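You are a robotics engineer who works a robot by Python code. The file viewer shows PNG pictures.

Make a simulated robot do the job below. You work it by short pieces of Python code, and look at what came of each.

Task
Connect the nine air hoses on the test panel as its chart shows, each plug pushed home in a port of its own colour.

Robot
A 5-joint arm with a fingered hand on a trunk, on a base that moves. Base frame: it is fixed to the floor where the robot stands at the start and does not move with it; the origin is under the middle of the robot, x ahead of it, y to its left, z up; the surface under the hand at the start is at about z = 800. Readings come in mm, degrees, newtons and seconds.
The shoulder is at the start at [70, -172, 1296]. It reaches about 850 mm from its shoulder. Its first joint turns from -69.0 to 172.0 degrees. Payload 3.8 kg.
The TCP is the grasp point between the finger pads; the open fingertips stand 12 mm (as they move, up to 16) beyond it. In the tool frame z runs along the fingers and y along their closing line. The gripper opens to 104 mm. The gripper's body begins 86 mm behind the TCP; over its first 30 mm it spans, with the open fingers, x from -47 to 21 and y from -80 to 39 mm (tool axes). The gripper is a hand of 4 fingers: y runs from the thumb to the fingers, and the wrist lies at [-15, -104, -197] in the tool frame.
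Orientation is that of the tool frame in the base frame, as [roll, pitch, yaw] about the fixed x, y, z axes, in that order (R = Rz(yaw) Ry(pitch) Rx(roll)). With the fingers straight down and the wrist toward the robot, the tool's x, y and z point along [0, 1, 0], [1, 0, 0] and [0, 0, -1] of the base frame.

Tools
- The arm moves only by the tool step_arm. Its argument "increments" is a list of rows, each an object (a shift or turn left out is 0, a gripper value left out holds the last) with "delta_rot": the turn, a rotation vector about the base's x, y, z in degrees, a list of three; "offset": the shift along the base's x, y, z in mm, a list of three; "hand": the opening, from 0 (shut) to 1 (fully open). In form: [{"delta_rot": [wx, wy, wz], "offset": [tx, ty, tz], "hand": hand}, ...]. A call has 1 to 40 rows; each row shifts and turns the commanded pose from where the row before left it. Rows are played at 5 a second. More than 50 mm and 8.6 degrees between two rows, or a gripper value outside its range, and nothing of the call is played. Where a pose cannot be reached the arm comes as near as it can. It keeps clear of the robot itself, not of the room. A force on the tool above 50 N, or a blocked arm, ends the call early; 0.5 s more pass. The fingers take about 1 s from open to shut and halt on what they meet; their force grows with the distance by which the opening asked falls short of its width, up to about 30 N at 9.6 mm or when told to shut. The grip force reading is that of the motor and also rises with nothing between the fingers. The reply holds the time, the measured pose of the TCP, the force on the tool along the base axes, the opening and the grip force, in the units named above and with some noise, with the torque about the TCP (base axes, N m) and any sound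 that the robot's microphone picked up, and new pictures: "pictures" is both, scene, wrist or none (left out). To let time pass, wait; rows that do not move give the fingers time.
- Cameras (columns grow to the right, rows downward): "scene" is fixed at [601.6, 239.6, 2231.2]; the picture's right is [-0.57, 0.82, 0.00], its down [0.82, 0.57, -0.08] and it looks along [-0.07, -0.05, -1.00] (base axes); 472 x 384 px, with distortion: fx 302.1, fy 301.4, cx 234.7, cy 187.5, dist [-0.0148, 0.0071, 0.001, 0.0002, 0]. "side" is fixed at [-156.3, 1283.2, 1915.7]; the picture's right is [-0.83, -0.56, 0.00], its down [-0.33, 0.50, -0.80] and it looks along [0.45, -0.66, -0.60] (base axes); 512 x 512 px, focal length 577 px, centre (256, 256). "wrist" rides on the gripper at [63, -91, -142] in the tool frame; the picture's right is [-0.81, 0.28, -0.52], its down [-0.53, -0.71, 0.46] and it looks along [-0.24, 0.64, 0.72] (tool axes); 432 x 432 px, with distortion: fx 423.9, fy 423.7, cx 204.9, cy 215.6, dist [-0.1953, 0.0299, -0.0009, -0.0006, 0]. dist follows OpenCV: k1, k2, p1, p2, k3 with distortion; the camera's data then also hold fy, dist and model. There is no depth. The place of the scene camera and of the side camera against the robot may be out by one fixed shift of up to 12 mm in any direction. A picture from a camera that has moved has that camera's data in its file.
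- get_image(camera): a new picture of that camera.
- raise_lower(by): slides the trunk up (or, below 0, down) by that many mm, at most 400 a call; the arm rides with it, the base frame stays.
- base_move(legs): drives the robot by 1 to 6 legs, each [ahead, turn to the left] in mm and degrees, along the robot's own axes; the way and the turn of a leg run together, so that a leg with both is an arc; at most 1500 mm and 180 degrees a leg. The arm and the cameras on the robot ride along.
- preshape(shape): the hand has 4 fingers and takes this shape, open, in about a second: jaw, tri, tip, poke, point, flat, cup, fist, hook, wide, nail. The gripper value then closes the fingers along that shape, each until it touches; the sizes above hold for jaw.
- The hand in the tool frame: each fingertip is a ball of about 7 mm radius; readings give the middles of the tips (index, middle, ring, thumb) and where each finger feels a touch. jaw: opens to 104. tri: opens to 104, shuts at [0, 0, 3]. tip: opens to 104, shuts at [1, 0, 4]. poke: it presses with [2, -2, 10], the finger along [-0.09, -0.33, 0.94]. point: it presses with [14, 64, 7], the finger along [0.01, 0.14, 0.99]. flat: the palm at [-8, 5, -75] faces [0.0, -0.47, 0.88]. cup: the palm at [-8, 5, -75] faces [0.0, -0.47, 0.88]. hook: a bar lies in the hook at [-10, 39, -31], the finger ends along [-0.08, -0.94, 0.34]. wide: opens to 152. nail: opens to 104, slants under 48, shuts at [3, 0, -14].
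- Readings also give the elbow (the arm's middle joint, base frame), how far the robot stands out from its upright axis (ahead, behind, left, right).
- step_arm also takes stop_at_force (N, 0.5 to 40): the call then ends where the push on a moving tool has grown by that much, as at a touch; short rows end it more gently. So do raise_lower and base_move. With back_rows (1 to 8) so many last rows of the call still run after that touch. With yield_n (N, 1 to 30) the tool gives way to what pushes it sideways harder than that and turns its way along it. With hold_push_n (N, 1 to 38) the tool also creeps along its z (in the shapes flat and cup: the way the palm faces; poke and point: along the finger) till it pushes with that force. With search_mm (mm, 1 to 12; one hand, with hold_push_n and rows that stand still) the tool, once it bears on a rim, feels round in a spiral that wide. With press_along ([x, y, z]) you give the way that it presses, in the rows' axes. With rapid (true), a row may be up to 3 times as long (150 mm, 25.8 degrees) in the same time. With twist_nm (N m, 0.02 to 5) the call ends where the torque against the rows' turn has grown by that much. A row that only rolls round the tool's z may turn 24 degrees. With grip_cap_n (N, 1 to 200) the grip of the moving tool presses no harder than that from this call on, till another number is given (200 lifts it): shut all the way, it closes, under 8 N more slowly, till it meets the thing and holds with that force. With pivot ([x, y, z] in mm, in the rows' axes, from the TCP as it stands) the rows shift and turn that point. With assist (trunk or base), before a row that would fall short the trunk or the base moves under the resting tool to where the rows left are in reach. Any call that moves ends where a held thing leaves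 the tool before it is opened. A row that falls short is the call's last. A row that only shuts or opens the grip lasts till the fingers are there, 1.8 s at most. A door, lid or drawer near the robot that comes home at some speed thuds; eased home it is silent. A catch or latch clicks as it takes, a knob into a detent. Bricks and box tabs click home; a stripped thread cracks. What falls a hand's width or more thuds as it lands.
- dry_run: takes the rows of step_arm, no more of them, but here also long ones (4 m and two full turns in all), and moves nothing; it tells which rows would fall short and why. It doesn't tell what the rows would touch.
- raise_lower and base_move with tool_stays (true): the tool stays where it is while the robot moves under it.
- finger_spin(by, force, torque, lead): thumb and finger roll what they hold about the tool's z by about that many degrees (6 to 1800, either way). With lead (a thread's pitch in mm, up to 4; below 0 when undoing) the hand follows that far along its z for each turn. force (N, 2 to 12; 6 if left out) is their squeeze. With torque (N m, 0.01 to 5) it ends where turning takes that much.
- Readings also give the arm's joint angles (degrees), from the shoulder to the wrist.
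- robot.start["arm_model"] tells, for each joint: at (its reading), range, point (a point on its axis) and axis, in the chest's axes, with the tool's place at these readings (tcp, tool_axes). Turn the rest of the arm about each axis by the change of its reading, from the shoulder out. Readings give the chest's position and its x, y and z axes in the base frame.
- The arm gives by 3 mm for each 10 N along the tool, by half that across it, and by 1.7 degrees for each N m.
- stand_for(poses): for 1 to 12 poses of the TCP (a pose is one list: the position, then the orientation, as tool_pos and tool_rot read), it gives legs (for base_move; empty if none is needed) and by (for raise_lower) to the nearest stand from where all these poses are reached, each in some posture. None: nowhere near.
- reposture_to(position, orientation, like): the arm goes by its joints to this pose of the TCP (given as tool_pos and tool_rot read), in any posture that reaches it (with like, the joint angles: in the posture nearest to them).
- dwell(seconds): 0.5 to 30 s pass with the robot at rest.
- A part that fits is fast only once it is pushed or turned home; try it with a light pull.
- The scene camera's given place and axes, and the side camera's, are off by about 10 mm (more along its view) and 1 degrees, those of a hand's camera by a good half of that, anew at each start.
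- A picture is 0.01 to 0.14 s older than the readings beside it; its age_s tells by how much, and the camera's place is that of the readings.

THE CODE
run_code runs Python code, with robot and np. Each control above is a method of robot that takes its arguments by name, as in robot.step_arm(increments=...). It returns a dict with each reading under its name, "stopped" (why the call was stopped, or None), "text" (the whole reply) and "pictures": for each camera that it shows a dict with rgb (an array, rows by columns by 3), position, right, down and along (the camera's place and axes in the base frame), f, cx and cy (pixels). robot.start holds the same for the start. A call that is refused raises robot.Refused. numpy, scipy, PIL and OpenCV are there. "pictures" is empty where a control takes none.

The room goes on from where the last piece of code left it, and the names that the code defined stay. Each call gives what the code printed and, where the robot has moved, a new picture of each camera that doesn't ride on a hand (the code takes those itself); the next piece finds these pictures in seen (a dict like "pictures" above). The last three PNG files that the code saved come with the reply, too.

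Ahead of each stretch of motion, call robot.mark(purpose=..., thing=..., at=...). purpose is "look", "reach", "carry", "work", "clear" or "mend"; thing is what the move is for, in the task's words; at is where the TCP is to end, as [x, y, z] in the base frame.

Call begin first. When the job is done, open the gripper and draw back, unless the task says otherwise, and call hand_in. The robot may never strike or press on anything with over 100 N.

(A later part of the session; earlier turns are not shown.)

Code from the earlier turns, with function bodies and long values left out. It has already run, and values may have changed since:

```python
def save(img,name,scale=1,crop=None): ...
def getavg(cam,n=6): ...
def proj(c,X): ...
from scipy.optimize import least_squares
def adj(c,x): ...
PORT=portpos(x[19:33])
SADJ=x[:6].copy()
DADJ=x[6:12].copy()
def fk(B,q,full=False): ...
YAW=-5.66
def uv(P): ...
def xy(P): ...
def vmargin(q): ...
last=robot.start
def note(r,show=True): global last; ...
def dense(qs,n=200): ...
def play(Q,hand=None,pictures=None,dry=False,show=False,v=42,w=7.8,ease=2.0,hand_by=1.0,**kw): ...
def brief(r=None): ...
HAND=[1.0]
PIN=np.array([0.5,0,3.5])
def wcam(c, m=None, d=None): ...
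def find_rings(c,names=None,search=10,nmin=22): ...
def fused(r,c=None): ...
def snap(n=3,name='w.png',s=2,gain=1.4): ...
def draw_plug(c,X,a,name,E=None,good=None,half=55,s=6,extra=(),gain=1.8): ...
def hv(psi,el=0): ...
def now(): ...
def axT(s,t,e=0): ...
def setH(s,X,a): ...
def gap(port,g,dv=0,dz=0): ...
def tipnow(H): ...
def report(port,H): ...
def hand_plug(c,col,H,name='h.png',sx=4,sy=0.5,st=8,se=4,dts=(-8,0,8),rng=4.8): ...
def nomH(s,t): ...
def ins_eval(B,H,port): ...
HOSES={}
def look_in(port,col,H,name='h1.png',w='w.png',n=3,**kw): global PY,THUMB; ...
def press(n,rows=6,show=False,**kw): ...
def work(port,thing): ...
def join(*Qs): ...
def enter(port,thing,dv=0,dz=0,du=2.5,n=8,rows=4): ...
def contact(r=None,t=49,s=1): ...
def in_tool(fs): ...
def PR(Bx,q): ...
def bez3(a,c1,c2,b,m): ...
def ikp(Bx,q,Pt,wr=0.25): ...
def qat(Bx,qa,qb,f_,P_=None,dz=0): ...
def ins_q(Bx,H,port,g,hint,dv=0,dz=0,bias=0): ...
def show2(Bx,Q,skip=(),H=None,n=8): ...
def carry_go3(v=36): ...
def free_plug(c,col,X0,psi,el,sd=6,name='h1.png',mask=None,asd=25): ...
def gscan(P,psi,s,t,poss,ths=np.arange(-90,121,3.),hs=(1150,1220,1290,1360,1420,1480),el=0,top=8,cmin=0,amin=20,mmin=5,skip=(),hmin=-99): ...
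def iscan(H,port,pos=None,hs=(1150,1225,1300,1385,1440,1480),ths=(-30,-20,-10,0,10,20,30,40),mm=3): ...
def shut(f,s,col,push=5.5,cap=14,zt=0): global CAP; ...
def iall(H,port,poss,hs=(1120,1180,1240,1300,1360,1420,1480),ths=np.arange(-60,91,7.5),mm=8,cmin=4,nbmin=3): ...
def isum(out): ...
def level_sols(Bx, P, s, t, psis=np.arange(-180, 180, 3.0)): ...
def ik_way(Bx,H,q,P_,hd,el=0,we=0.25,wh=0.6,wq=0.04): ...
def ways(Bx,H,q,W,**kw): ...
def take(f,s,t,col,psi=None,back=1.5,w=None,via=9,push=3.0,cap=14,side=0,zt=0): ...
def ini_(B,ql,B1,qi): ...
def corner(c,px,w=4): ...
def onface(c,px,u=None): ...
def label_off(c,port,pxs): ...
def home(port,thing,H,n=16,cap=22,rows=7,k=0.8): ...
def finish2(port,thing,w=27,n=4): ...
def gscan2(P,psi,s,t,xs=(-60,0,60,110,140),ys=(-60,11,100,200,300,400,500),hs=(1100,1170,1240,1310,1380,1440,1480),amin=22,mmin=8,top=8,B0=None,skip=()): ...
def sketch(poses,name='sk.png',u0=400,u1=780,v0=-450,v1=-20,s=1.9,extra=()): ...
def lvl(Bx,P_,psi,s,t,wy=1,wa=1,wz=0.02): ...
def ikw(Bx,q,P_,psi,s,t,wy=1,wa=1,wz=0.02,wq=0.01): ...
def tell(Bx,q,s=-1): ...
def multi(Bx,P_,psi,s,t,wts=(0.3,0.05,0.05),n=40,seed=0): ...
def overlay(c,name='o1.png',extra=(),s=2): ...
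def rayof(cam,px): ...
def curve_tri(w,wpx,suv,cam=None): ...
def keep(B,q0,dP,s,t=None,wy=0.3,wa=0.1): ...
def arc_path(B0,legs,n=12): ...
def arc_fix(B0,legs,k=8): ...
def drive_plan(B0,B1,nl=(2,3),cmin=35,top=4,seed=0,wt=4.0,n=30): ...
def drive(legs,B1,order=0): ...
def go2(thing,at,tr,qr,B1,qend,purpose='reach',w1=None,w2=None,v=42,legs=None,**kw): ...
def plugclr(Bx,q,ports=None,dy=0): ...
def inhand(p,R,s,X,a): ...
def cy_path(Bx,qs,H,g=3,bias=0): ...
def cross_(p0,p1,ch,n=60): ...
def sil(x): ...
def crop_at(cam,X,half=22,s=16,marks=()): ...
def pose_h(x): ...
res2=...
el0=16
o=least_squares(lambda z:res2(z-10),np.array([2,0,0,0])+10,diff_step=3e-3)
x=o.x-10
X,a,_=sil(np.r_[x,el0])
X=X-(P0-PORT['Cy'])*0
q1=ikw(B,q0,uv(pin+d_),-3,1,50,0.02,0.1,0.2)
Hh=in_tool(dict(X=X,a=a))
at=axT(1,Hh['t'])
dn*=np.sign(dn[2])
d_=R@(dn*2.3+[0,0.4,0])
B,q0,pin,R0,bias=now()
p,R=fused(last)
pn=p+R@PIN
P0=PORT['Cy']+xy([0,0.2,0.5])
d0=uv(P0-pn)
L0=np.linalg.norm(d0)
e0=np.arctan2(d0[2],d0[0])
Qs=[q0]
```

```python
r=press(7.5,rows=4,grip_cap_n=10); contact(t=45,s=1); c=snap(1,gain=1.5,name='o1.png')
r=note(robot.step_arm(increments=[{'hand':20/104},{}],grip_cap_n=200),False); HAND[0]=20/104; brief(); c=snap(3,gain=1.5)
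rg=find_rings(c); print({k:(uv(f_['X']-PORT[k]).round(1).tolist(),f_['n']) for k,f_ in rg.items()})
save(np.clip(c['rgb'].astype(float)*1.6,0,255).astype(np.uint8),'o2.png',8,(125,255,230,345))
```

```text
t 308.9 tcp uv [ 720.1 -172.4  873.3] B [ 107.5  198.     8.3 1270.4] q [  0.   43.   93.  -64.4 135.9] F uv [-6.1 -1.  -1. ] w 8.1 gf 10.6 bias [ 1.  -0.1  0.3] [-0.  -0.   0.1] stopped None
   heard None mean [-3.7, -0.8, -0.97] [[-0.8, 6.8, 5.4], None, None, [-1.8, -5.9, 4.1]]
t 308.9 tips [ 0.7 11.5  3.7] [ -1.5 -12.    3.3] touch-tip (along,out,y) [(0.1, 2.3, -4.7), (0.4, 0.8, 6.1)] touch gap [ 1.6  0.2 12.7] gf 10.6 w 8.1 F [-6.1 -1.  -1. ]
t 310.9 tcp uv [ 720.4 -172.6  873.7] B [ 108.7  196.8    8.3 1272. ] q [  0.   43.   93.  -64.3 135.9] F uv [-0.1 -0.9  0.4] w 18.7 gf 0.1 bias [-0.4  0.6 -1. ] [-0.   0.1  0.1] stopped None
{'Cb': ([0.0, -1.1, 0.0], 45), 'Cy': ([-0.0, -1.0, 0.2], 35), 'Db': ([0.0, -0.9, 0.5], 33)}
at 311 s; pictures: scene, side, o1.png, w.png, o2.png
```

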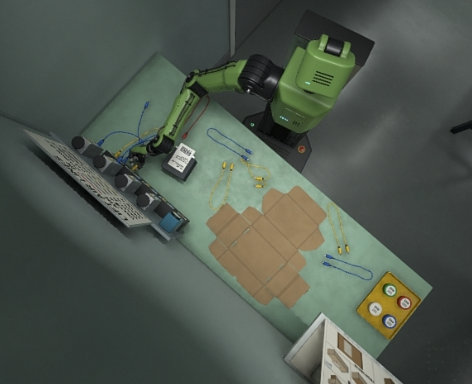

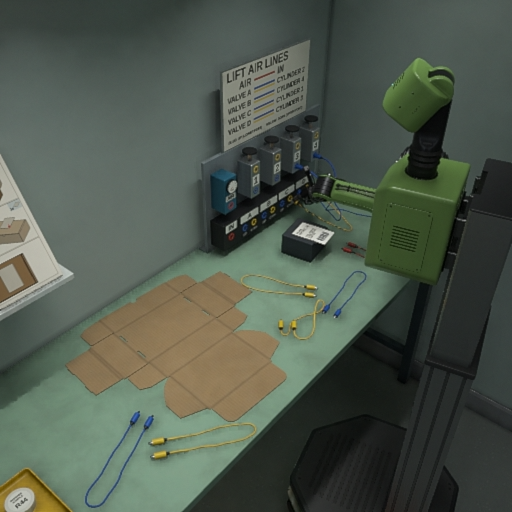

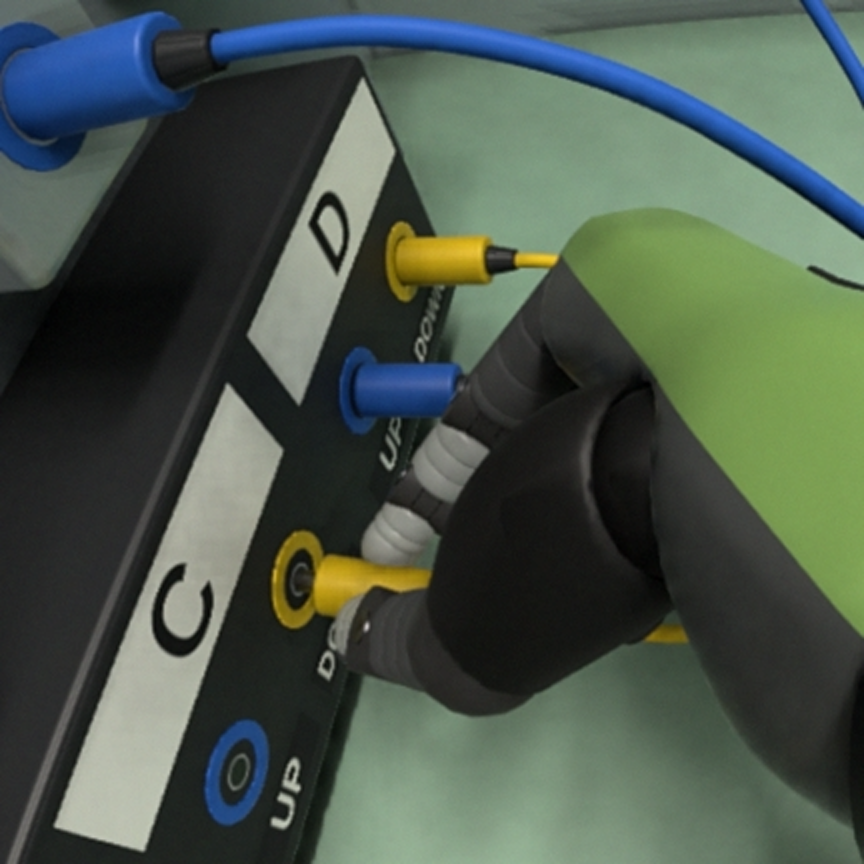

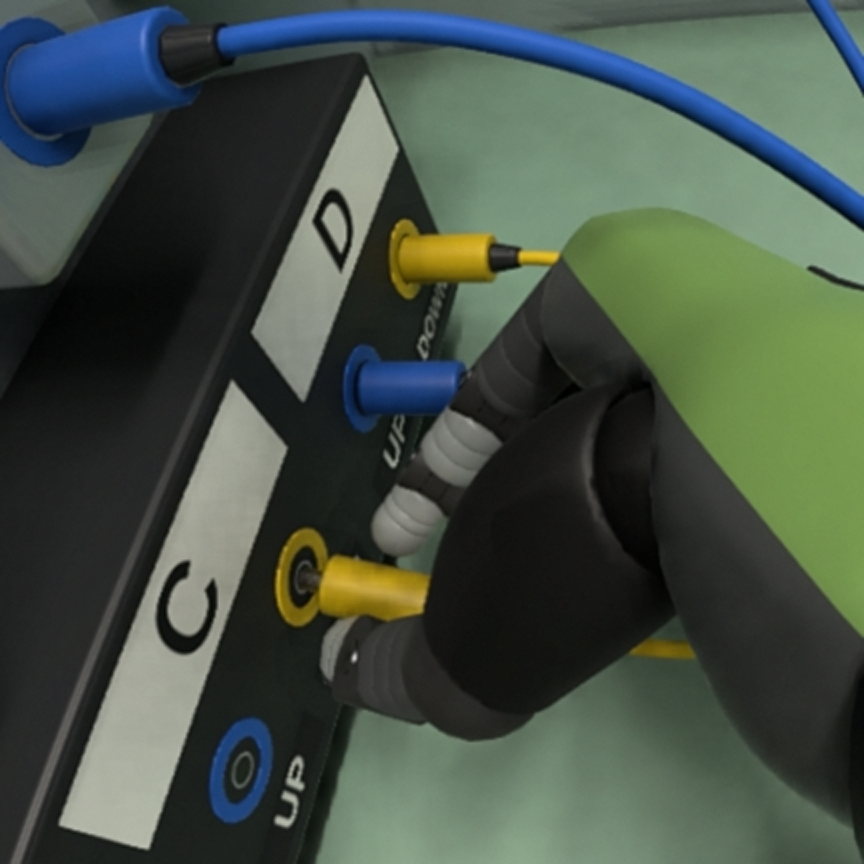

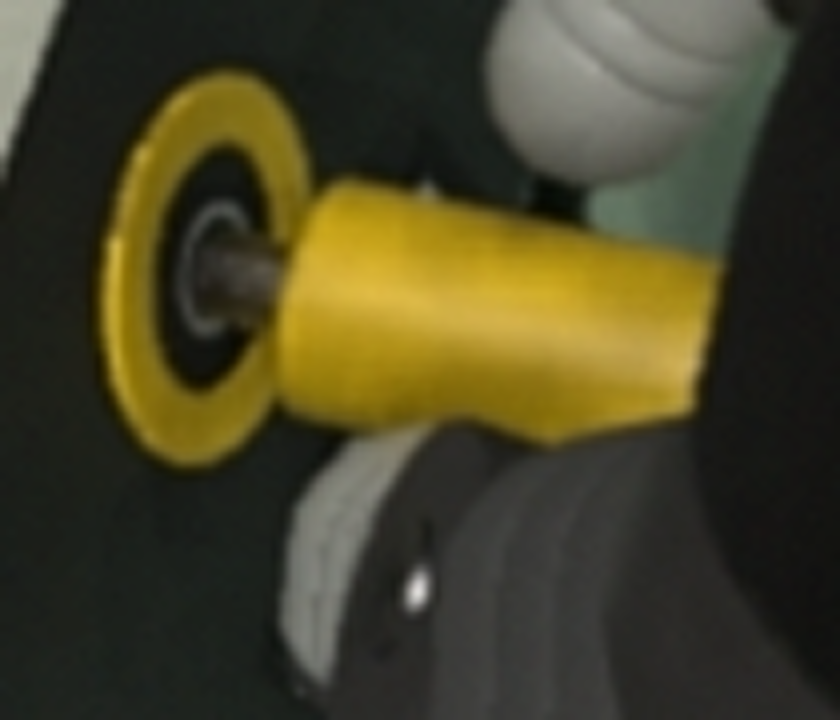

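```python
P0=rg['Cy']['X']; w=wcam(c); im=c['rgb'].astype(float); Yc=(im[...,0]+im[...,1])/2-im[...,2]
pts2=np.array([cross_((x,270+(x-170)*0.22),(x,286+(x-170)*0.22),Yc) for x in (170,174,184,191,198,205,211)]+[cross_((x,314+(x-162)*0.25),(x,301+(x-162)*0.25),Yc) for x in (162.5,165)]+[cross_((155,y),(165,y+1),Yc) for y in (288,290.5,293)]); print(pts2.round(1).tolist())
FITS={}
for el0 in (0,6,12,18,24):
    o=least_squares(lambda z:res2(z-10),np.array([2,0,0,0])+10,diff_step=3e-3); x=o.x-10; X,a,_=sil(np.r_[x,el0]); print(el0,x.round(1),'cost %.2f'%o.cost); in_tool(dict(X=X,a=a)); FITS[el0]=(X,a)
Sn=adj(getavg('scene',8),SADJ); Dn=adj(getavg('side',8),DADJ)
mk=[([gap(k,13.3) for k in ('Db','Dy')]+[PORT['Cb'],PORT['Cy']],(255,255,255))]+[([FITS[el][0]-(P0-PORT['Cy'])-FITS[el][1]*d for d in (0,13,21,35)],col) for el,col in ((0,(255,0,0)),(12,(0,255,255)),(24,(255,0,255)))]
save(np.hstack([crop_at(Sn,gap('Cy',20),half=16,s=22,marks=mk),crop_at(Dn,gap('Cy',20),half=16,s=22,marks=mk)]),'o1.png',1)
```

```text
[[170.0, 278.1], [174.0, 278.7], [184.0, 281.2], [191.0, 283.0], [198.0, 284.3], [205.0, 285.6], [211.0, 286.9], [162.5, 305.8], [165.0, 306.4], [160.4, 288.5], [159.7, 291.0], [159.1, 293.4]]
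0 [ 0.1 -0.1 -0.4 -6.6] cost 0.71
centre in tool [-2.6 -1.3  3.9] along -1.9 out 2.5 y at pinch -1.1
6 [ 1.4 -0.  -0.4 -4.5] cost 0.61
centre in tool [-3.2  0.   6.2] along -1.0 out 4.4 y at pinch 0.1
12 [ 2.4  0.  -0.3 -2.3] cost 0.48
centre in tool [-3.6  1.2  8.2] along -0.5 out 6.2 y at pinch 1.2
18 [ 3.3  0.1 -0.3 -0. ] cost 0.39
centre in tool [-3.8  2.3 10.2] along -0.4 out 8.0 y at pinch 2.3
24 [ 4.1  0.2 -0.2  2.5] cost 0.30
centre in tool [-3.8  3.3 12.2] along -0.5 out 9.7 y at pinch 3.2
at 311 s; pictures: o1.png
```

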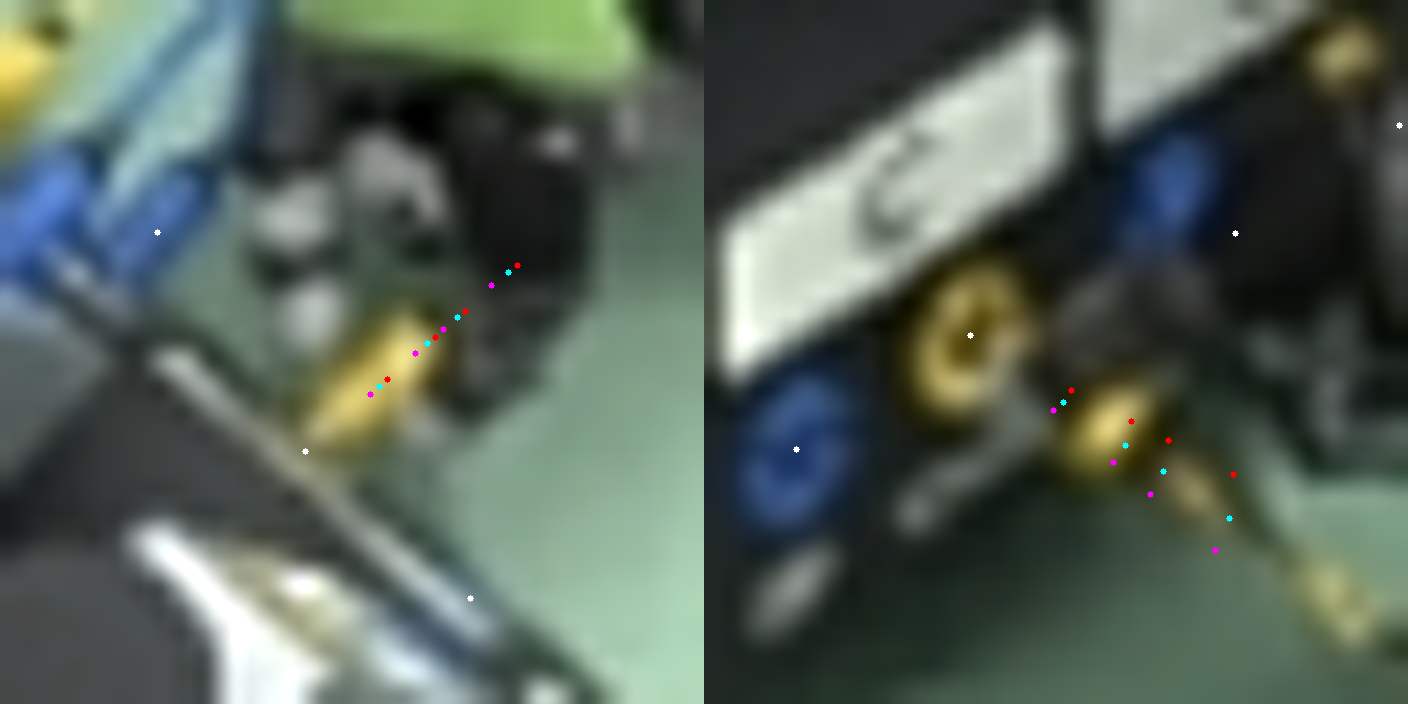

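```python
el0=12.5; o=least_squares(lambda z:res2(z-10),np.array([2,0,0,0])+10,diff_step=3e-3); x=o.x-10; X,a,_=sil(np.r_[x,el0]); Xh,ah=X,a
B,q0,pin,R0,bias=now(); p,R=fused(last); at=R.T@a; dn=np.cross(at,[0,1,0]); dn*=np.sign(dn[2]); d_=(X-a*3.5+R@dn*1.2)-(p+R@(PIN+[0,-0.2,0])); print('move',uv(d_).round(1))
q1=ikw(B,q0,uv(pin+d_),-5,1,51,0.02,0.1,0.2); print(tell(B,q1,1))
robot.mark(purpose='reach',thing='yellow plug, for a deeper grip',at=[float(v) for v in (p+d_).round(0)])
r=play(dense([q0,q1],20),v=6,w=4,ease=1); brief(); c=snap(3,gain=1.5); rg=find_rings(c); print({k:(uv(f_['X']-PORT[k]).round(1).tolist(),f_['n']) for k,f_ in rg.items()})
X=Xh+rg['Cy']['X']-P0; Hh=in_tool(dict(X=X,a=a)); print(round(Hh['t']),round(Hh['e'])); draw_plug(wcam(c),X,a,'h1.png')
```

```text
move [-2.2  0.2 -8.4]
[ 722. -172.  864.] q [ -1.  43.  92. -62. 140.] hd/t/roll [ -5.   50.5 -14.6] {'table_hand': 52, 'manifold_hand': 32, 'printer_hand': 56} [13, 78, -6]
t 312.0 tcp uv [ 719.2 -172.2  865.1] B [ 108.5  196.7    8.3 1272. ] q [ -0.9  42.7  92.1 -61.9 139.1] F uv [ 0.6 -0.2 -0.3] w 18.7 gf 0.0 bias [ 0.1  1.1 -1.7] [ 0.1 -0.   0. ] stopped None
{'Cb': ([0.0, -0.5, 0.7], 48), 'Cy': ([0.0, -0.4, 0.7], 37), 'Db': ([0.0, -0.4, 0.6], 34)}
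centre in tool [ 3.5 -0.9  3.9] along 2.6 out -1.5 y at pinch -0.9
38 0
at 312 s; pictures: scene, side, w.png, h1.png
```

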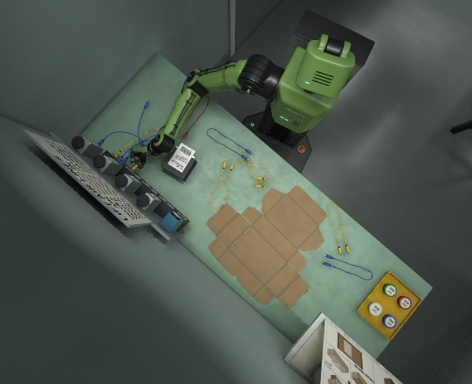

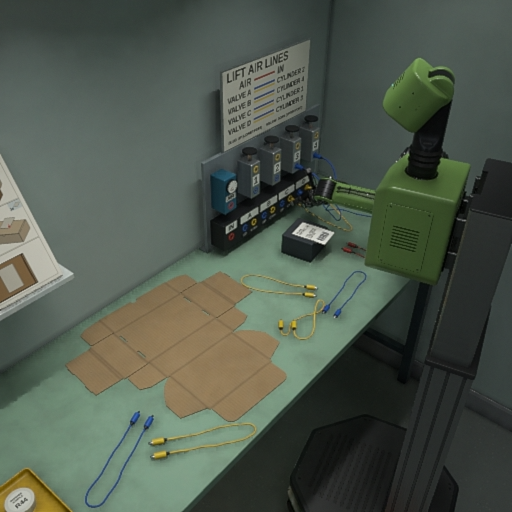

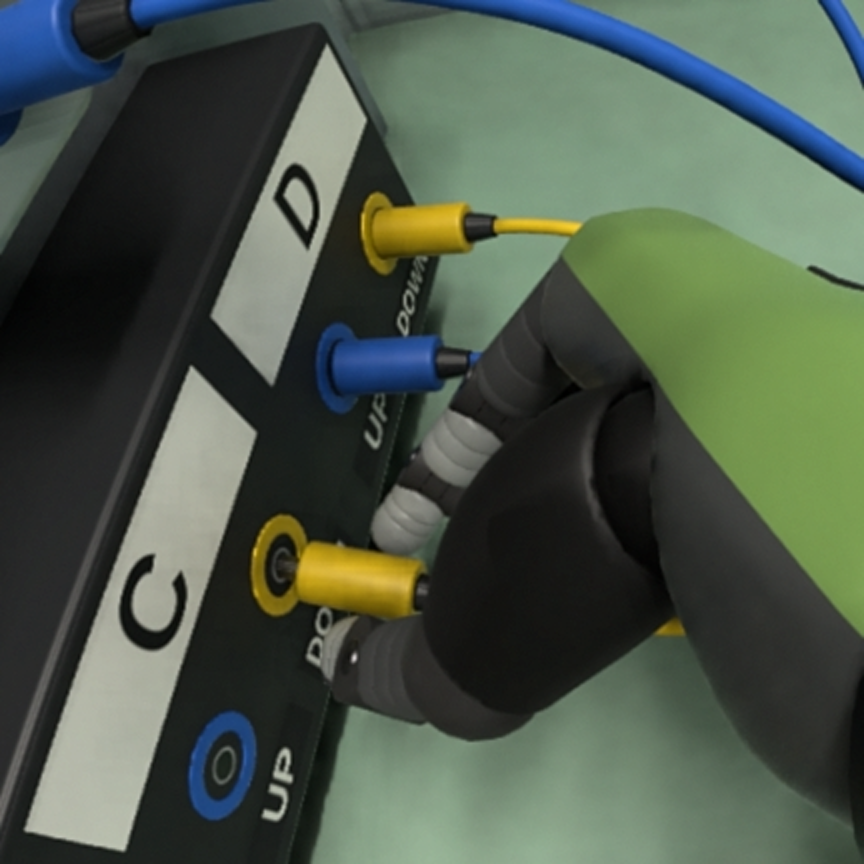

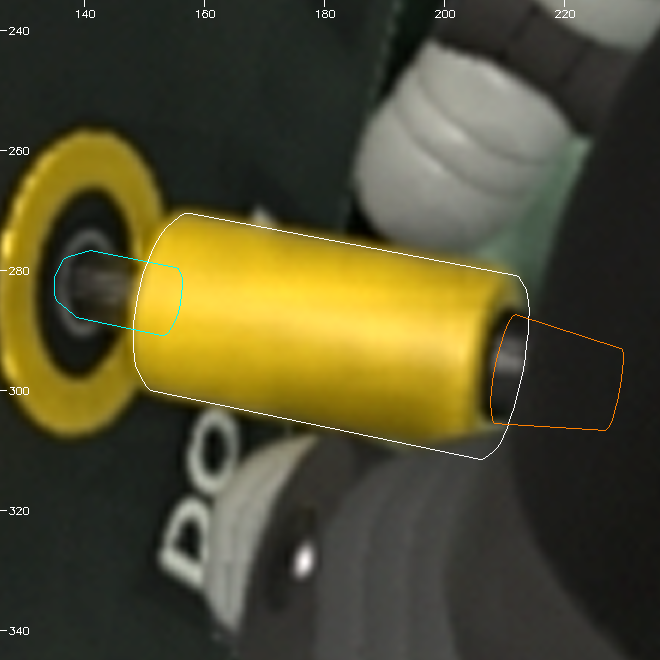

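```python
B,q0,pin,R0,bias=now()
for t_ in (38,44,50): print(t_,[('r%d m%d c%d a%d nb%d'%(o['roll'],o['m'],o['ch'],o['ca'],o['nb']),o['q']) for o in ins_eval(B,nomH(1,t_),'3y')])
HOSES.pop('y1',None)
Hc=setH(1,Hh['X'],axT(1,40,0))
def y3_path(B,q0,H,g=6):
    ro,qi=ins_q(B,H,'3y',g,-5); ro,qi2=ins_q(B,H,'3y',g+16,-5,dv=4,dz=-2); p0=uv(PR(B,q0)[0])
    q1=keep(B,q0,xy([-13,2,1]),1,wy=0.02); W_=[(0.15,(700,-135,885)),(0.35,(696,-108,935)),(0.6,(692,-112,1000)),(0.8,(692,-150,1048))]
    return dense([q0,q1]+[qat(B,q1,qi2,f_,np.array(P_,float)) for f_,P_ in W_]+[qi2,qi],80)
Q=y3_path(B,q0,Hc); show2(B,Q,H=Hc,n=12)
for q in Q[::8]: print(tell(B,q,1),plugclr(B,q,dy=7))
```

```text
38 [('r-7 m13 c21 a123 nb60', array([ 18.,  51., 106., -99., 110.]))]
44 [('r-7 m18 c23 a132 nb60', array([ 13.,  54., 109., -94., 118.]))]
50 [('r-6 m23 c25 a141 nb61', array([  8.,  57., 110., -88., 127.]))]
hand [-3. 11. 13. 20. 22. 27. 26. 27. 35. 29. 21.  5.] min -3 arm min 76 hoses [ -6. -14.  -0.  10.   7.   8.  24.  36.  50.  61.  59.  61.] min -14 margin 14
    [[722, -173, 865], [709, -173, 864], [707, -151, 876], [699, -132, 889], [698, -118, 912], [696, -107, 938], [693, -104, 975], [692, -115, 1003], [691, -138, 1033], [694, -163, 1056], [698, -197, 1059], [714, -200, 1061]]
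    nose heading/elev [(-1, 9), (0, 9), (2, 9), (3, 6), (4, 5), (5, 4), (5, 4), (4, 3), (3, 2), (2, 1), (0, 0), (0, 0)]
[ 722. -173.  865.] q [ -1.  43.  92. -62. 139.] hd/t/roll [ -5.   50.3 -14.3] {'table_hand': 52, 'manifold_hand': 31, 'printer_hand': 56} [13, 79, -6] {'Db': 10.3, 'face': 13.8}
[ 709. -171.  866.] q [ -5.  45.  95. -61. 139.] hd/t/roll [ -2.3  49.9 -12.5] {'table_hand': 55, 'manifold_hand': 43, 'printer_hand': 54} [25, 79, -14] {'Db': 18.5, 'face': 26.2}
[ 704. -145.  878.] q [ -4.  43. 100. -67. 136.] hd/t/roll [ -1.2  48.4 -12.1] {'manifold_hand': 47, 'printer_hand': 46} [30, 93, 6] {'face': 31.2}
[ 698. -126.  898.] q [ -3.  43. 106. -74. 133.] hd/t/roll [ -0.6  46.3 -10.5] {'manifold_hand': 52, 'printer_hand': 49} [35, 113, 10] {'face': 36.9}
[ 697. -111.  927.] q [ -1.  42. 111. -81. 129.] hd/t/roll [-0.  45.4 -8.7] {'manifold_hand': 55} [36, 135, 8] {'face': 38.2}
[ 694. -104.  960.] q [  2.  43. 115. -88. 126.] hd/t/roll [ 0.3 44.5 -6.3] {'cyl2_hand': 58} [40, 154, 18] {'face': 40.7}
[ 692. -110.  997.] q [  5.  45. 119. -94. 123.] hd/t/roll [-0.1 43.7 -2.6] {} [44, 167, 35] {'face': 42.8}
[ 691. -135. 1029.] q [   8.   49.  119. -100.  121.] hd/t/roll [-2.5 42.4  2.1] {'cyl3_hand': 60} [45, 168, 47] {'face': 44.0}
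[ 694. -163. 1056.] q [   9.   54.  118. -101.  119.] hd/t/roll [-3.7 41.9  7.3] {'cyl3_hand': 56} [41, 165, 61] {'face': 42.1}
[ 699. -199. 1058.] q [  9.  56. 113. -99. 117.] hd/t/roll [-5.8 39.7 10.7] {'cyl3_hand': 51, 'cap3_hand': 59} [36, 150, 58] {'face': 37.3}
at 312 s; pictures: none, as the robot has not moved
```

```python
r=note(robot.step_arm(increments=[{'hand':0.0},{}],grip_cap_n=14),False); HAND[0]=0; CAP=14; brief(); contact(t=38,s=1)
ft=np.array(r['fingertips']); tc=r['touch']; assert tc and tc[0] and tc[3]
robot.mark(purpose='carry',thing='yellow hose of valve D, to the upper port of cylinder 3',at=[float(v) for v in gap('3y',30).round(0)])
B,q0,pin,R0,bias=now(); q1=ikw(B,q0,uv(pin+xy([0,0,4.5])),-5,1,50.5,0.02,0.1,0.2); q2=ikw(B,q1,uv(pin+xy([-13,3,6])),-4,1,50,0.02,0.1,0.2)
r=play(join(dense([q0,q1],10),dense([q1,q2],20)),v=7,ease=0.8,grip_cap_n=14); brief(); contact(t=47,s=1)
H=look_in(None,'y',setH(1,Hh['X'],axT(1,46,0)),sx=2,st=6,se=4,dts=(-6,0,6),rng=2.4)
```

```text
t 313.1 tcp uv [ 720.5 -171.4  864.6] B [ 108.8  196.8    8.3 1272. ] q [ -0.8  42.6  92.  -61.9 139. ] F uv [ 0.5 -0.4 -0.3] w 11.4 gf 14.4 bias [ 0.9  1.4 -1.8] [ 0.  -0.1 -0.1] stopped None
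t 313.1 tips [ 1.  10.7  4.1] [ -0.1 -13.2   3. ] touch-tip (along,out,y) [(0.7, -1.3, -4.6), (-0.5, -0.1, 5.6)] touch gap [ 2.8 -1.  13.7] gf 14.4 w 11.4 F [ 0.5 -0.4 -0.3]
t 314.3 tcp uv [ 706.7 -169.   873.2] B [ 108.7  197.     8.3 1272. ] q [ -3.7  44.3  96.1 -63.7 140. ] F uv [ 0.2 -0.3  0.2] w 10.6 gf 13.7 bias [-0.2  0.4 -0.3] [0.1 0.  0. ] stopped None
t 314.3 tips [ 1.  10.7  4.1] [  0.4 -11.8   2.5] touch-tip (along,out,y) [(-0.3, -1.9, -4.0), (-0.9, -0.2, 5.2)] touch gap [ 2.2 -1.1 13.3] gf 13.7 w 10.6 F [ 0.2 -0.3  0.2]
in hand [ 3.72 -0.05  4.28 36.77  1.91] sd [0.33 0.52 0.91 3.82 2.42] 30 34 0.47
rings {'Cb': ([-0.7, 1.5], 11.76, 48), 'Cy': ([-0.6, 1.4], 11.87, 42), 'Db': ([-0.4, 1.6], 11.71, 33)}
plug centre from the tips middle: along 3.0, outward -1.0; tips apart 22.6 w 10.6 gf 13.7 [[2.2, 6.7, 2.6], None, None, [-0.1, -6.6, 1.7]]
   e from the tips -3.7
at 314 s; pictures: scene, side, w.png, h1.png
```

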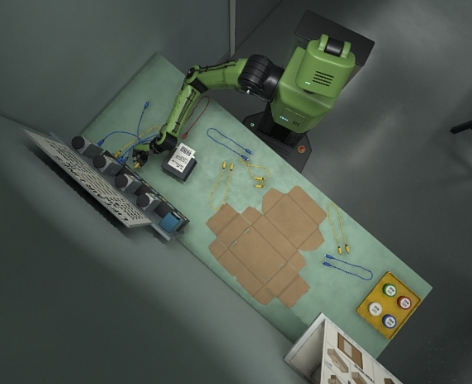

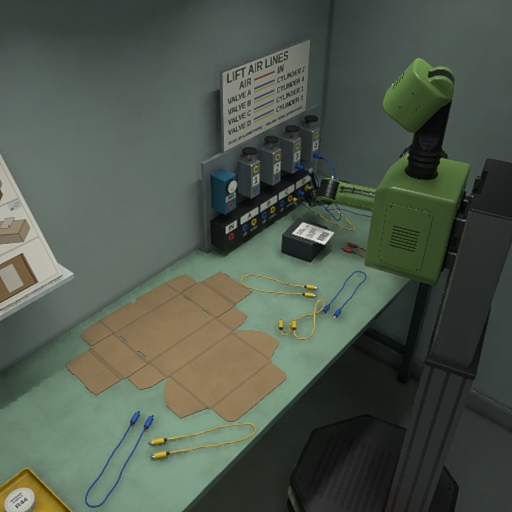

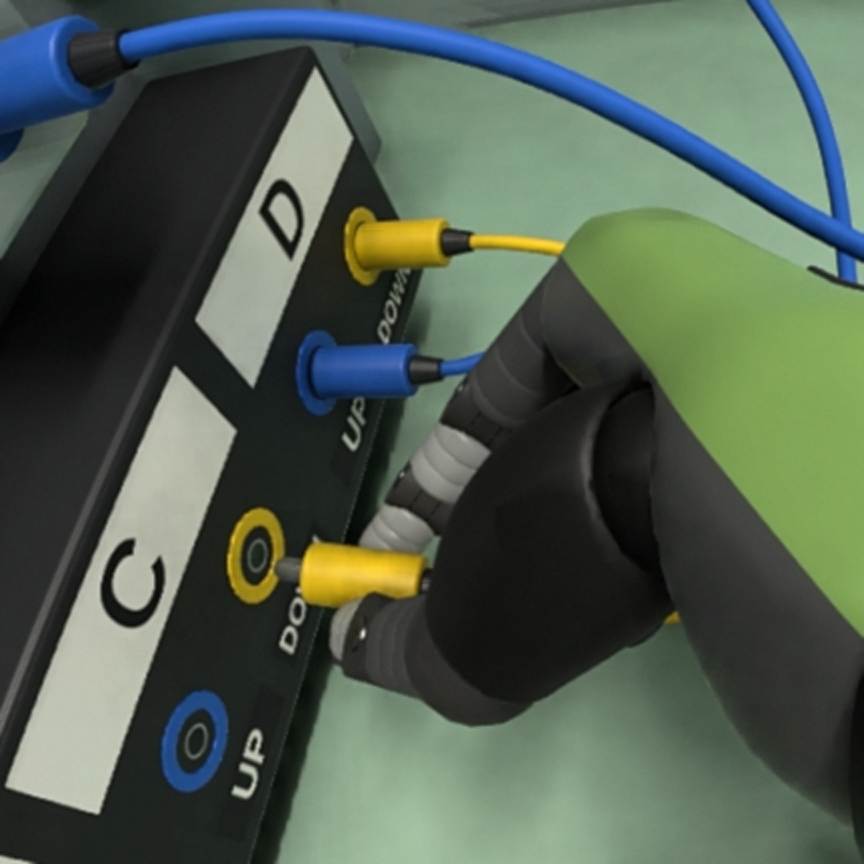

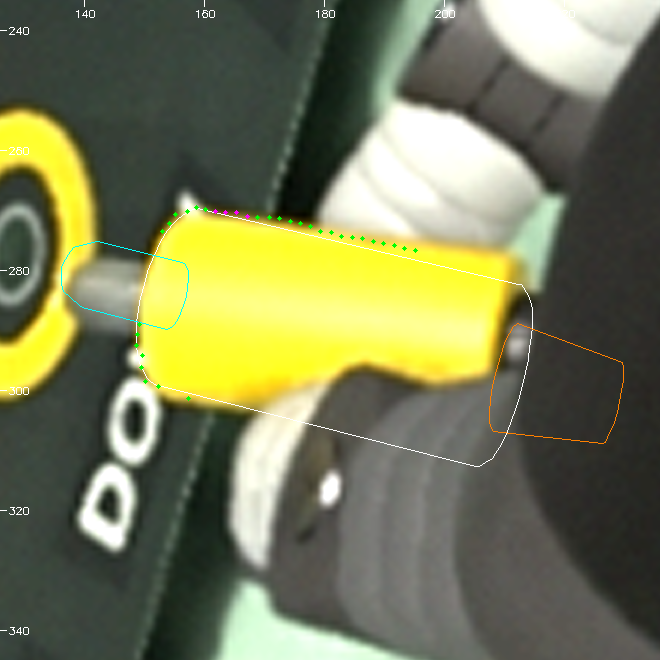

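```python
H=hand_plug(c,'y',setH(1,np.array([3.6,-0.3,4.0]),axT(1,42,-4)),'h1.png',sx=1.5,sy=0.5,st=5,se=2,dts=(0,),rng=1.2) or H
B,q0,pin,R0,bias=now()
def y3_path(B,q0,H,g=6):
    ro,qi=ins_q(B,H,'3y',g,-5); ro,qi2=ins_q(B,H,'3y',g+16,-5,dv=4,dz=-2); W_=[(0.15,(700,-135,888)),(0.35,(696,-108,935)),(0.6,(692,-112,1000)),(0.8,(692,-150,1048))]
    return dense([q0]+[qat(B,q0,qi2,f_,np.array(P_,float)) for f_,P_ in W_]+[qi2,qi],80)
Q=y3_path(B,q0,H); show2(B,Q,H=H,n=8); assert vmargin(Q).min()>6
r=play(Q,v=32,ease=2.5,grip_cap_n=14); brief(); contact(t=H['t'],s=1)
H=look_in('3y','y',H,sx=2,st=5,se=3,dts=(-6,0,6),rng=2.4) or H
```

```text
in hand [ 4.68 -0.03  4.41 36.76 -2.3 ] sd [0.32 0.43 0.69 1.88 1.31] 44 44 0.45
hand [ 8. 17. 21. 25. 26. 38. 22.  5.] min 5 arm min 84 hoses [-11.  10.   9.  14.  38.  50.  63.  62.] min -11 margin 10
    [[710, -169, 872], [701, -138, 885], [697, -117, 913], [695, -105, 950], [692, -110, 998], [691, -142, 1036], [695, -185, 1059], [712, -199, 1061]]
    nose heading/elev [(0, 13), (2, 10), (4, 8), (5, 7), (5, 5), (2, 3), (0, 0), (0, 0)]
t 316.9 tcp uv [ 709.3 -197.9 1062. ] B [ 109.   197.1    8.3 1272. ] q [  16.7   52.3  108.4 -102.9  110.9] F uv [ 0.  -0.5  1.1] w 10.0 gf 13.9 bias [-0.   1.6 -1.4] [ 0.1 -0.  -0.1] stopped None
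t 316.9 tips [ 1.  10.7  4.1] [  1.2 -11.6   3. ] touch-tip (along,out,y) [(0.5, -2.2, -4.8), (-0.7, -0.4, 4.0)] touch gap [ 1.6 -0.8 13.5] gf 13.9 w 10.0 F [ 0.  -0.5  1.1]
in hand [ 4.87 -0.36  2.21 35.7  -2.63] sd [0.28 0.52 0.93 2.58 1.72] 45 45 0.2
rings {}
plug centre from the tips middle: along 2.3, outward -3.3; tips apart 22.3 w 10.0 gf 13.9 [[2.7, 5.9, 2.6], None, None, [0.9, -7.6, 2.3]]
   e from the tips -1.2
nose-port uv [-7.5  1.   1.1] axis off deg [0.5 0.5]
at 317 s; pictures: scene, side, w.png, h1.png
```

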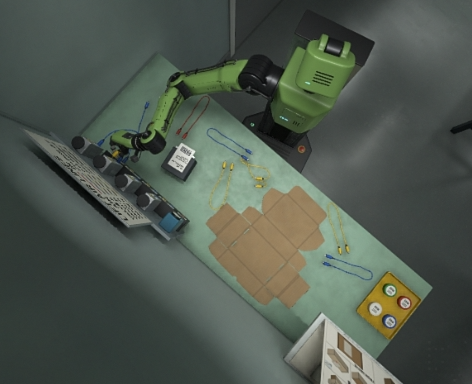

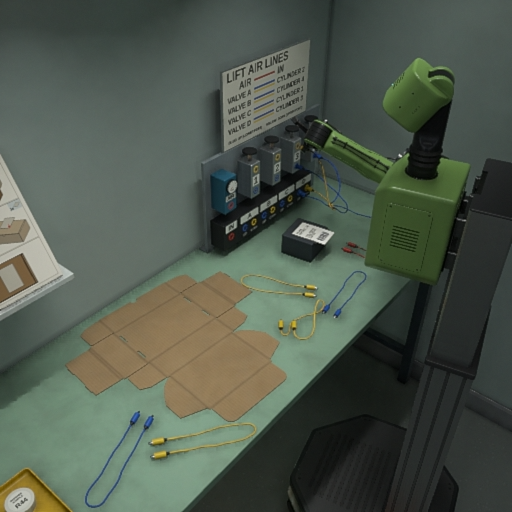

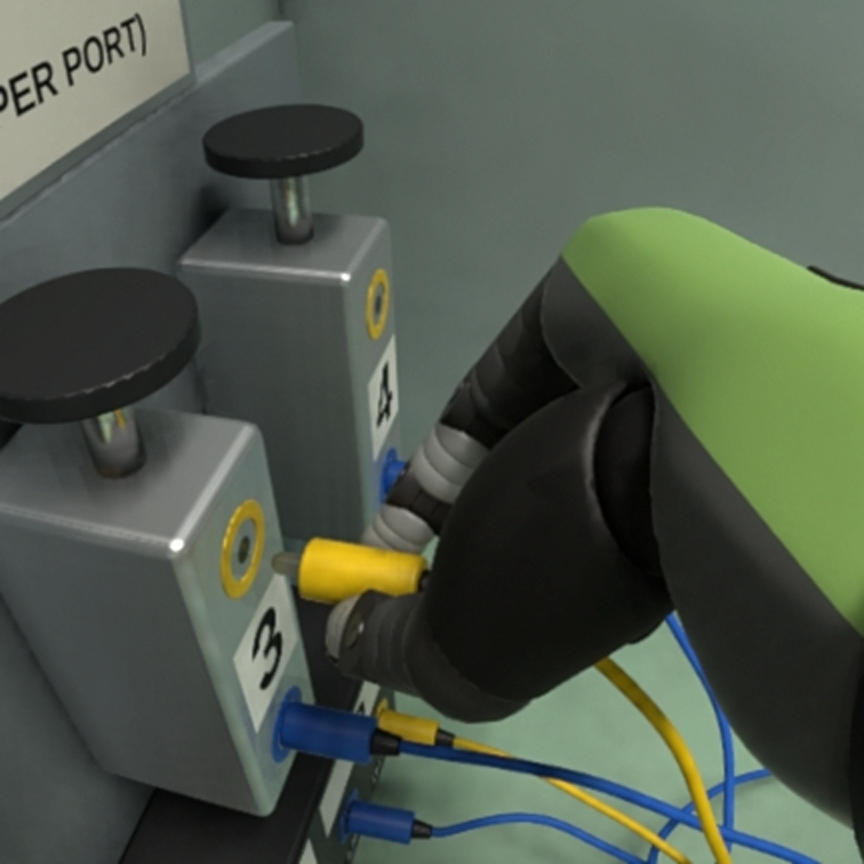

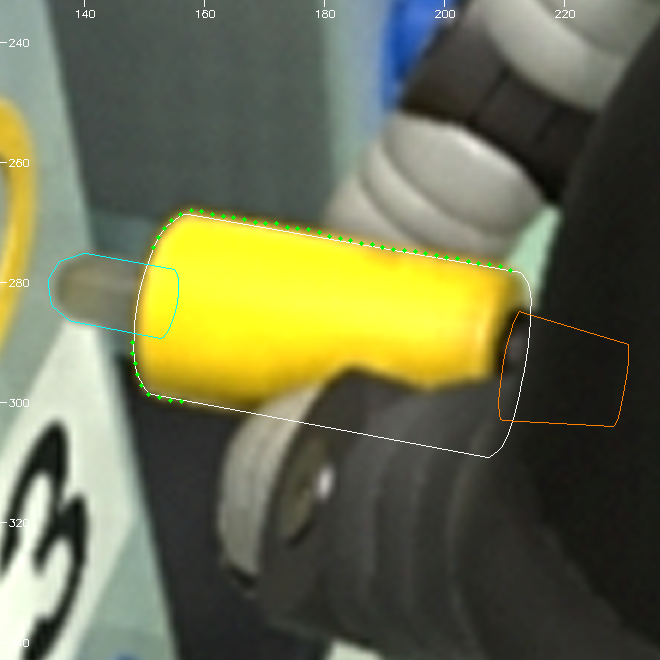

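```python
off=uv(onface(c,np.array([121.75,274.25]),uv(PORT['3y'])[0])-PORT['3y']); print('ring off',off.round(1))
off[1:]=np.clip(off[1:],-1.5,1.5); T,a=tipnow(H); e=uv(T-PORT['3y'])-off; print(e.round(1))
th_='yellow plug in the upper port of cylinder 3'
r=enter('3y',th_,-e[1],-e[2],du=4,n=6,rows=4); contact(t=H['t'],s=1); report('3y',H); dep=uv(tipnow(H)[0]-PORT['3y'])[0]
c=snap(1,gain=1.5,name='o1.png')
if dep>2.0:
    r=home('3y',th_,H,n=19,cap=22,k=1.0); c=snap(2,gain=1.5)
```

```text
ring off [   0.    29.2 -176.7]
[-7.5 -0.5  2.6]
t 318.0 tcp uv [ 714.  -198.5 1060.3] B [ 108.8  196.7    8.3 1272. ] q [  17.1   51.9  107.5 -101.9  110.6] F uv [-0.4  0.1  0.2] w 10.0 gf 14.2 bias [ 0.5  1.4 -1.3] [ 0.  -0.1 -0. ] stopped None
   heard None [[1.7, 6.0, 3.1], None, None, [1.2, -6.9, 1.1]] None
t 318.0 tips [ 1.  10.7  4.1] [  1.2 -11.6   3. ] touch-tip (along,out,y) [(-0.0, -1.2, -4.7), (-1.1, -1.5, 4.7)] touch gap [ 1.6  1.3 12.9] gf 14.2 w 10.0 F [-0.4  0.1  0.2]
nose-port uv [-3.1  0.7 -0.6] axis off deg [0.9 0.7]
at 319 s; pictures: scene, side, o1.png
```

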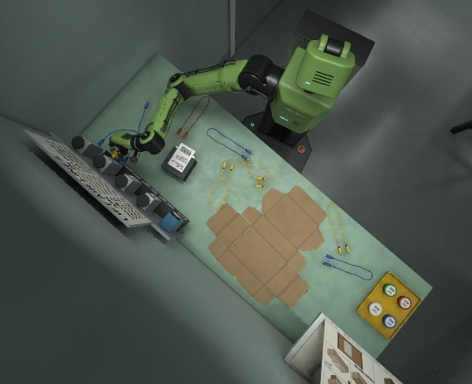

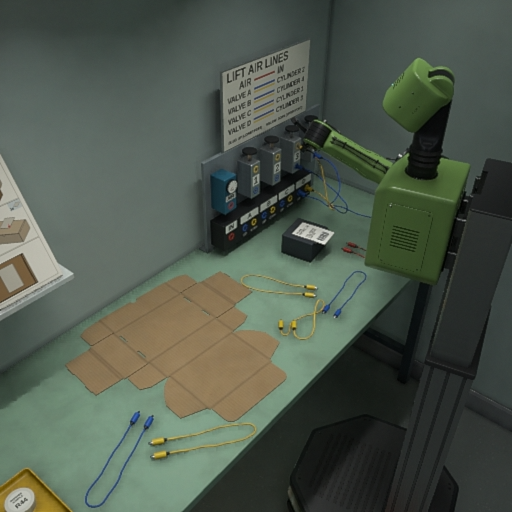

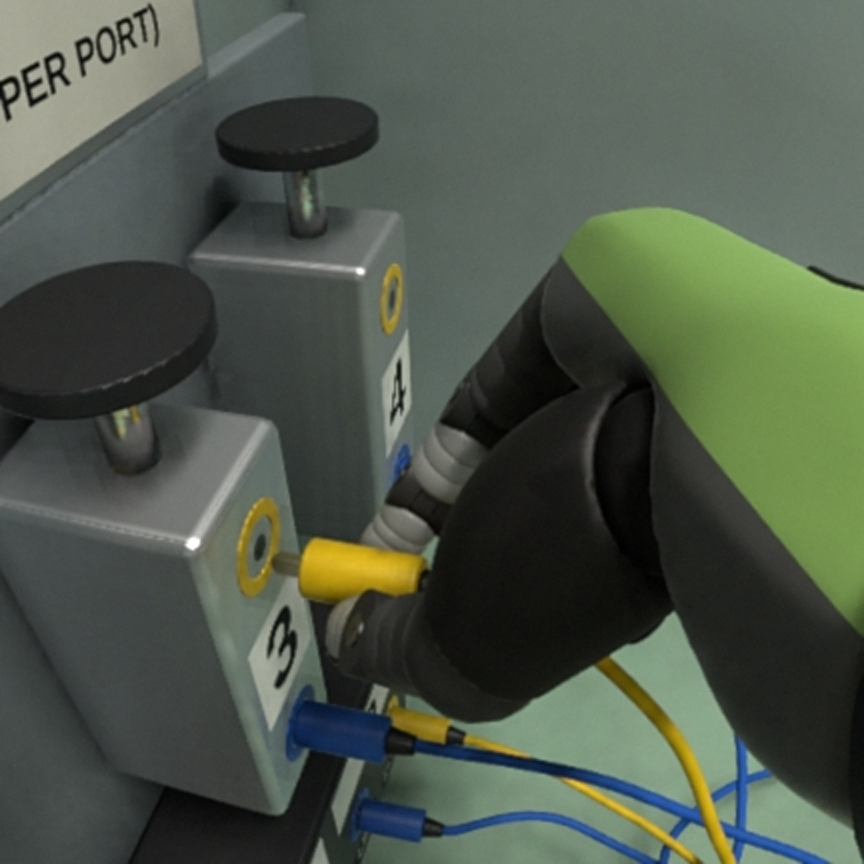

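```python
print([l for l in last['text'].split('\n') if 'reach' in l or 'push' in l or 'short' in l])
off=uv(onface(c,np.array([129.25,272.75]),uv(PORT['3y'])[0])-PORT['3y']); print('ring off',off.round(1))
print(label_off(c,'3y',[(124.5,314),(144,290),(151.5,333),(134.5,364)]))
tc=last['touch']; PY=0.7*(tc[0][1]+tc[3][1])/2; H2=hand_plug(c,'y',H,'h1.png',sx=1.5,sy=0.5,st=4,se=2,dts=(0,),rng=1.2); report('3y',H2)
p,R=fused(last); T=p+R@(H2['X']+H2['a']*22.3); w=wcam(c); n_=hv(YAW); Tf=T+(R@H2['a'])*((PORT['3y']-T)@n_); print('axis meets face at px',proj(w,Tf).round(1),'port model px',proj(w,PORT['3y']).round(1),'dv',(proj(w,Tf+xy([0,1,0]))-proj(w,Tf)).round(2),'dz',(proj(w,Tf+[0,0,1])-proj(w,Tf)).round(2),'du',(proj(w,Tf+n_)-proj(w,Tf)).round(2))
save(np.clip(c['rgb'].astype(float)*1.5,0,255).astype(np.uint8),'o2.png',10,(110,240,180,310))
```

```text
["out of reach, approached as far as the arm can: row 2 (row 2: the arm can't take that pose from this posture; short by 1.0 mm and 0.0 degrees)"]
ring off [0.  0.3 2.1]
label offset [[-0.0, -3.8, 8.4], [-0.0, 6.4, -0.1], [-0.0, 8.1, -2.0], [-0.0, 0.2, 2.9]]
[-0.   2.7  2.3]
in hand [ 4.89 -0.12  2.52 37.78 -1.93] sd [0.25 0.41 0.69 1.68 1.28] 54 54 0.32
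nose-port uv [-2.9  0.1 -1.5] axis off deg [-0.1 -1.3]
axis meets face at px [130.7 277.9] port model px [130.2 275.5] dv [-0.82  1.6 ] dz [-0.34 -1.47] du [-2.01 -0.39]
at 319 s; pictures: h1.png, o2.png
```

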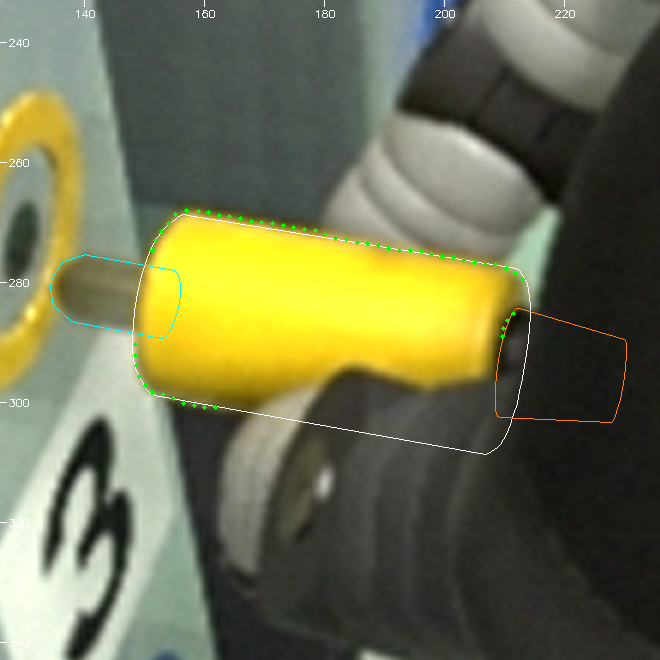

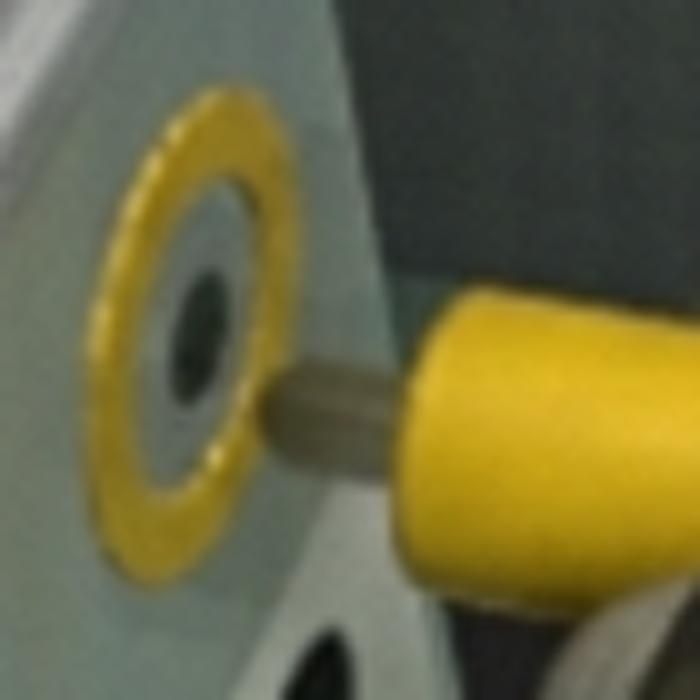

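```python
def ik_nose(B,q,H,Pn,ax,wa=0.6):
    q0_=np.array(q,float)
    def res_(x):
        p,R=fk(B,x)[:2]; a=R@H['a']; return np.r_[p+a*22.3+R@H['X']-Pn,np.degrees(a-ax)*wa,(x-q0_)*0.01]
    return least_squares(res_,q0_).x
def slide(H,deltas,v=2,F=None,cap=None,square=True,ease=0.5,hold=0):
    B,q0,pin,R0,bias=now(); p,R=fk(B,q0)[:2]; N0=p+R@(H['X']+H['a']*22.3); a0=R@H['a']; Qs=[q0]
    for d in deltas: Qs.append(ik_nose(B,Qs[-1],H,N0+xy(d),hv(YAW) if square else a0))
    kw={}
    if F: kw['stop_at_force']=F
    if cap: kw['grip_cap_n']=cap
    Q=np.vstack([np.linspace(Qs[i],Qs[i+1],8,endpoint=False) for i in range(len(Qs)-1)]+[Qs[-1][None]])
    r=play(Q,v=v,ease=ease,**kw); brief(); print('   heard',r.get('heard')); contact(t=H['t'],s=H['s']); return r
H=H2; work('3y',th_)
r=slide(H,[(1.5,-0.3,3.3),(7.5,-0.3,3.3)],v=2.2,F=5,cap=12); report('3y',H); c=snap(1,gain=1.5)
```

```text
t 320.1 tcp uv [ 718.9 -199.5 1063.4] B [ 107.5  198.     8.3 1271.5] q [  17.7   51.7  106.7 -100.6  111.4] F uv [-2.8 -0.8 -1.1] w 11.2 gf 11.9 bias [ 0.5 -0.3 -0.3] [0.  0.1 0. ] stopped None
   heard None
t 320.1 tips [1.9 9.7 4.5] [  0.2 -12.    2.3] touch-tip (along,out,y) [(-1.0, -0.3, -4.3), (-0.1, -0.6, 5.6)] touch gap [ 1.7  0.9 11.8] gf 11.9 w 11.2 F [-2.8 -0.8 -1.1]
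nose-port uv [ 2.  -0.4  1.8] axis off deg [-0.1  0. ]
at 320 s; pictures: scene, side, w.png
```

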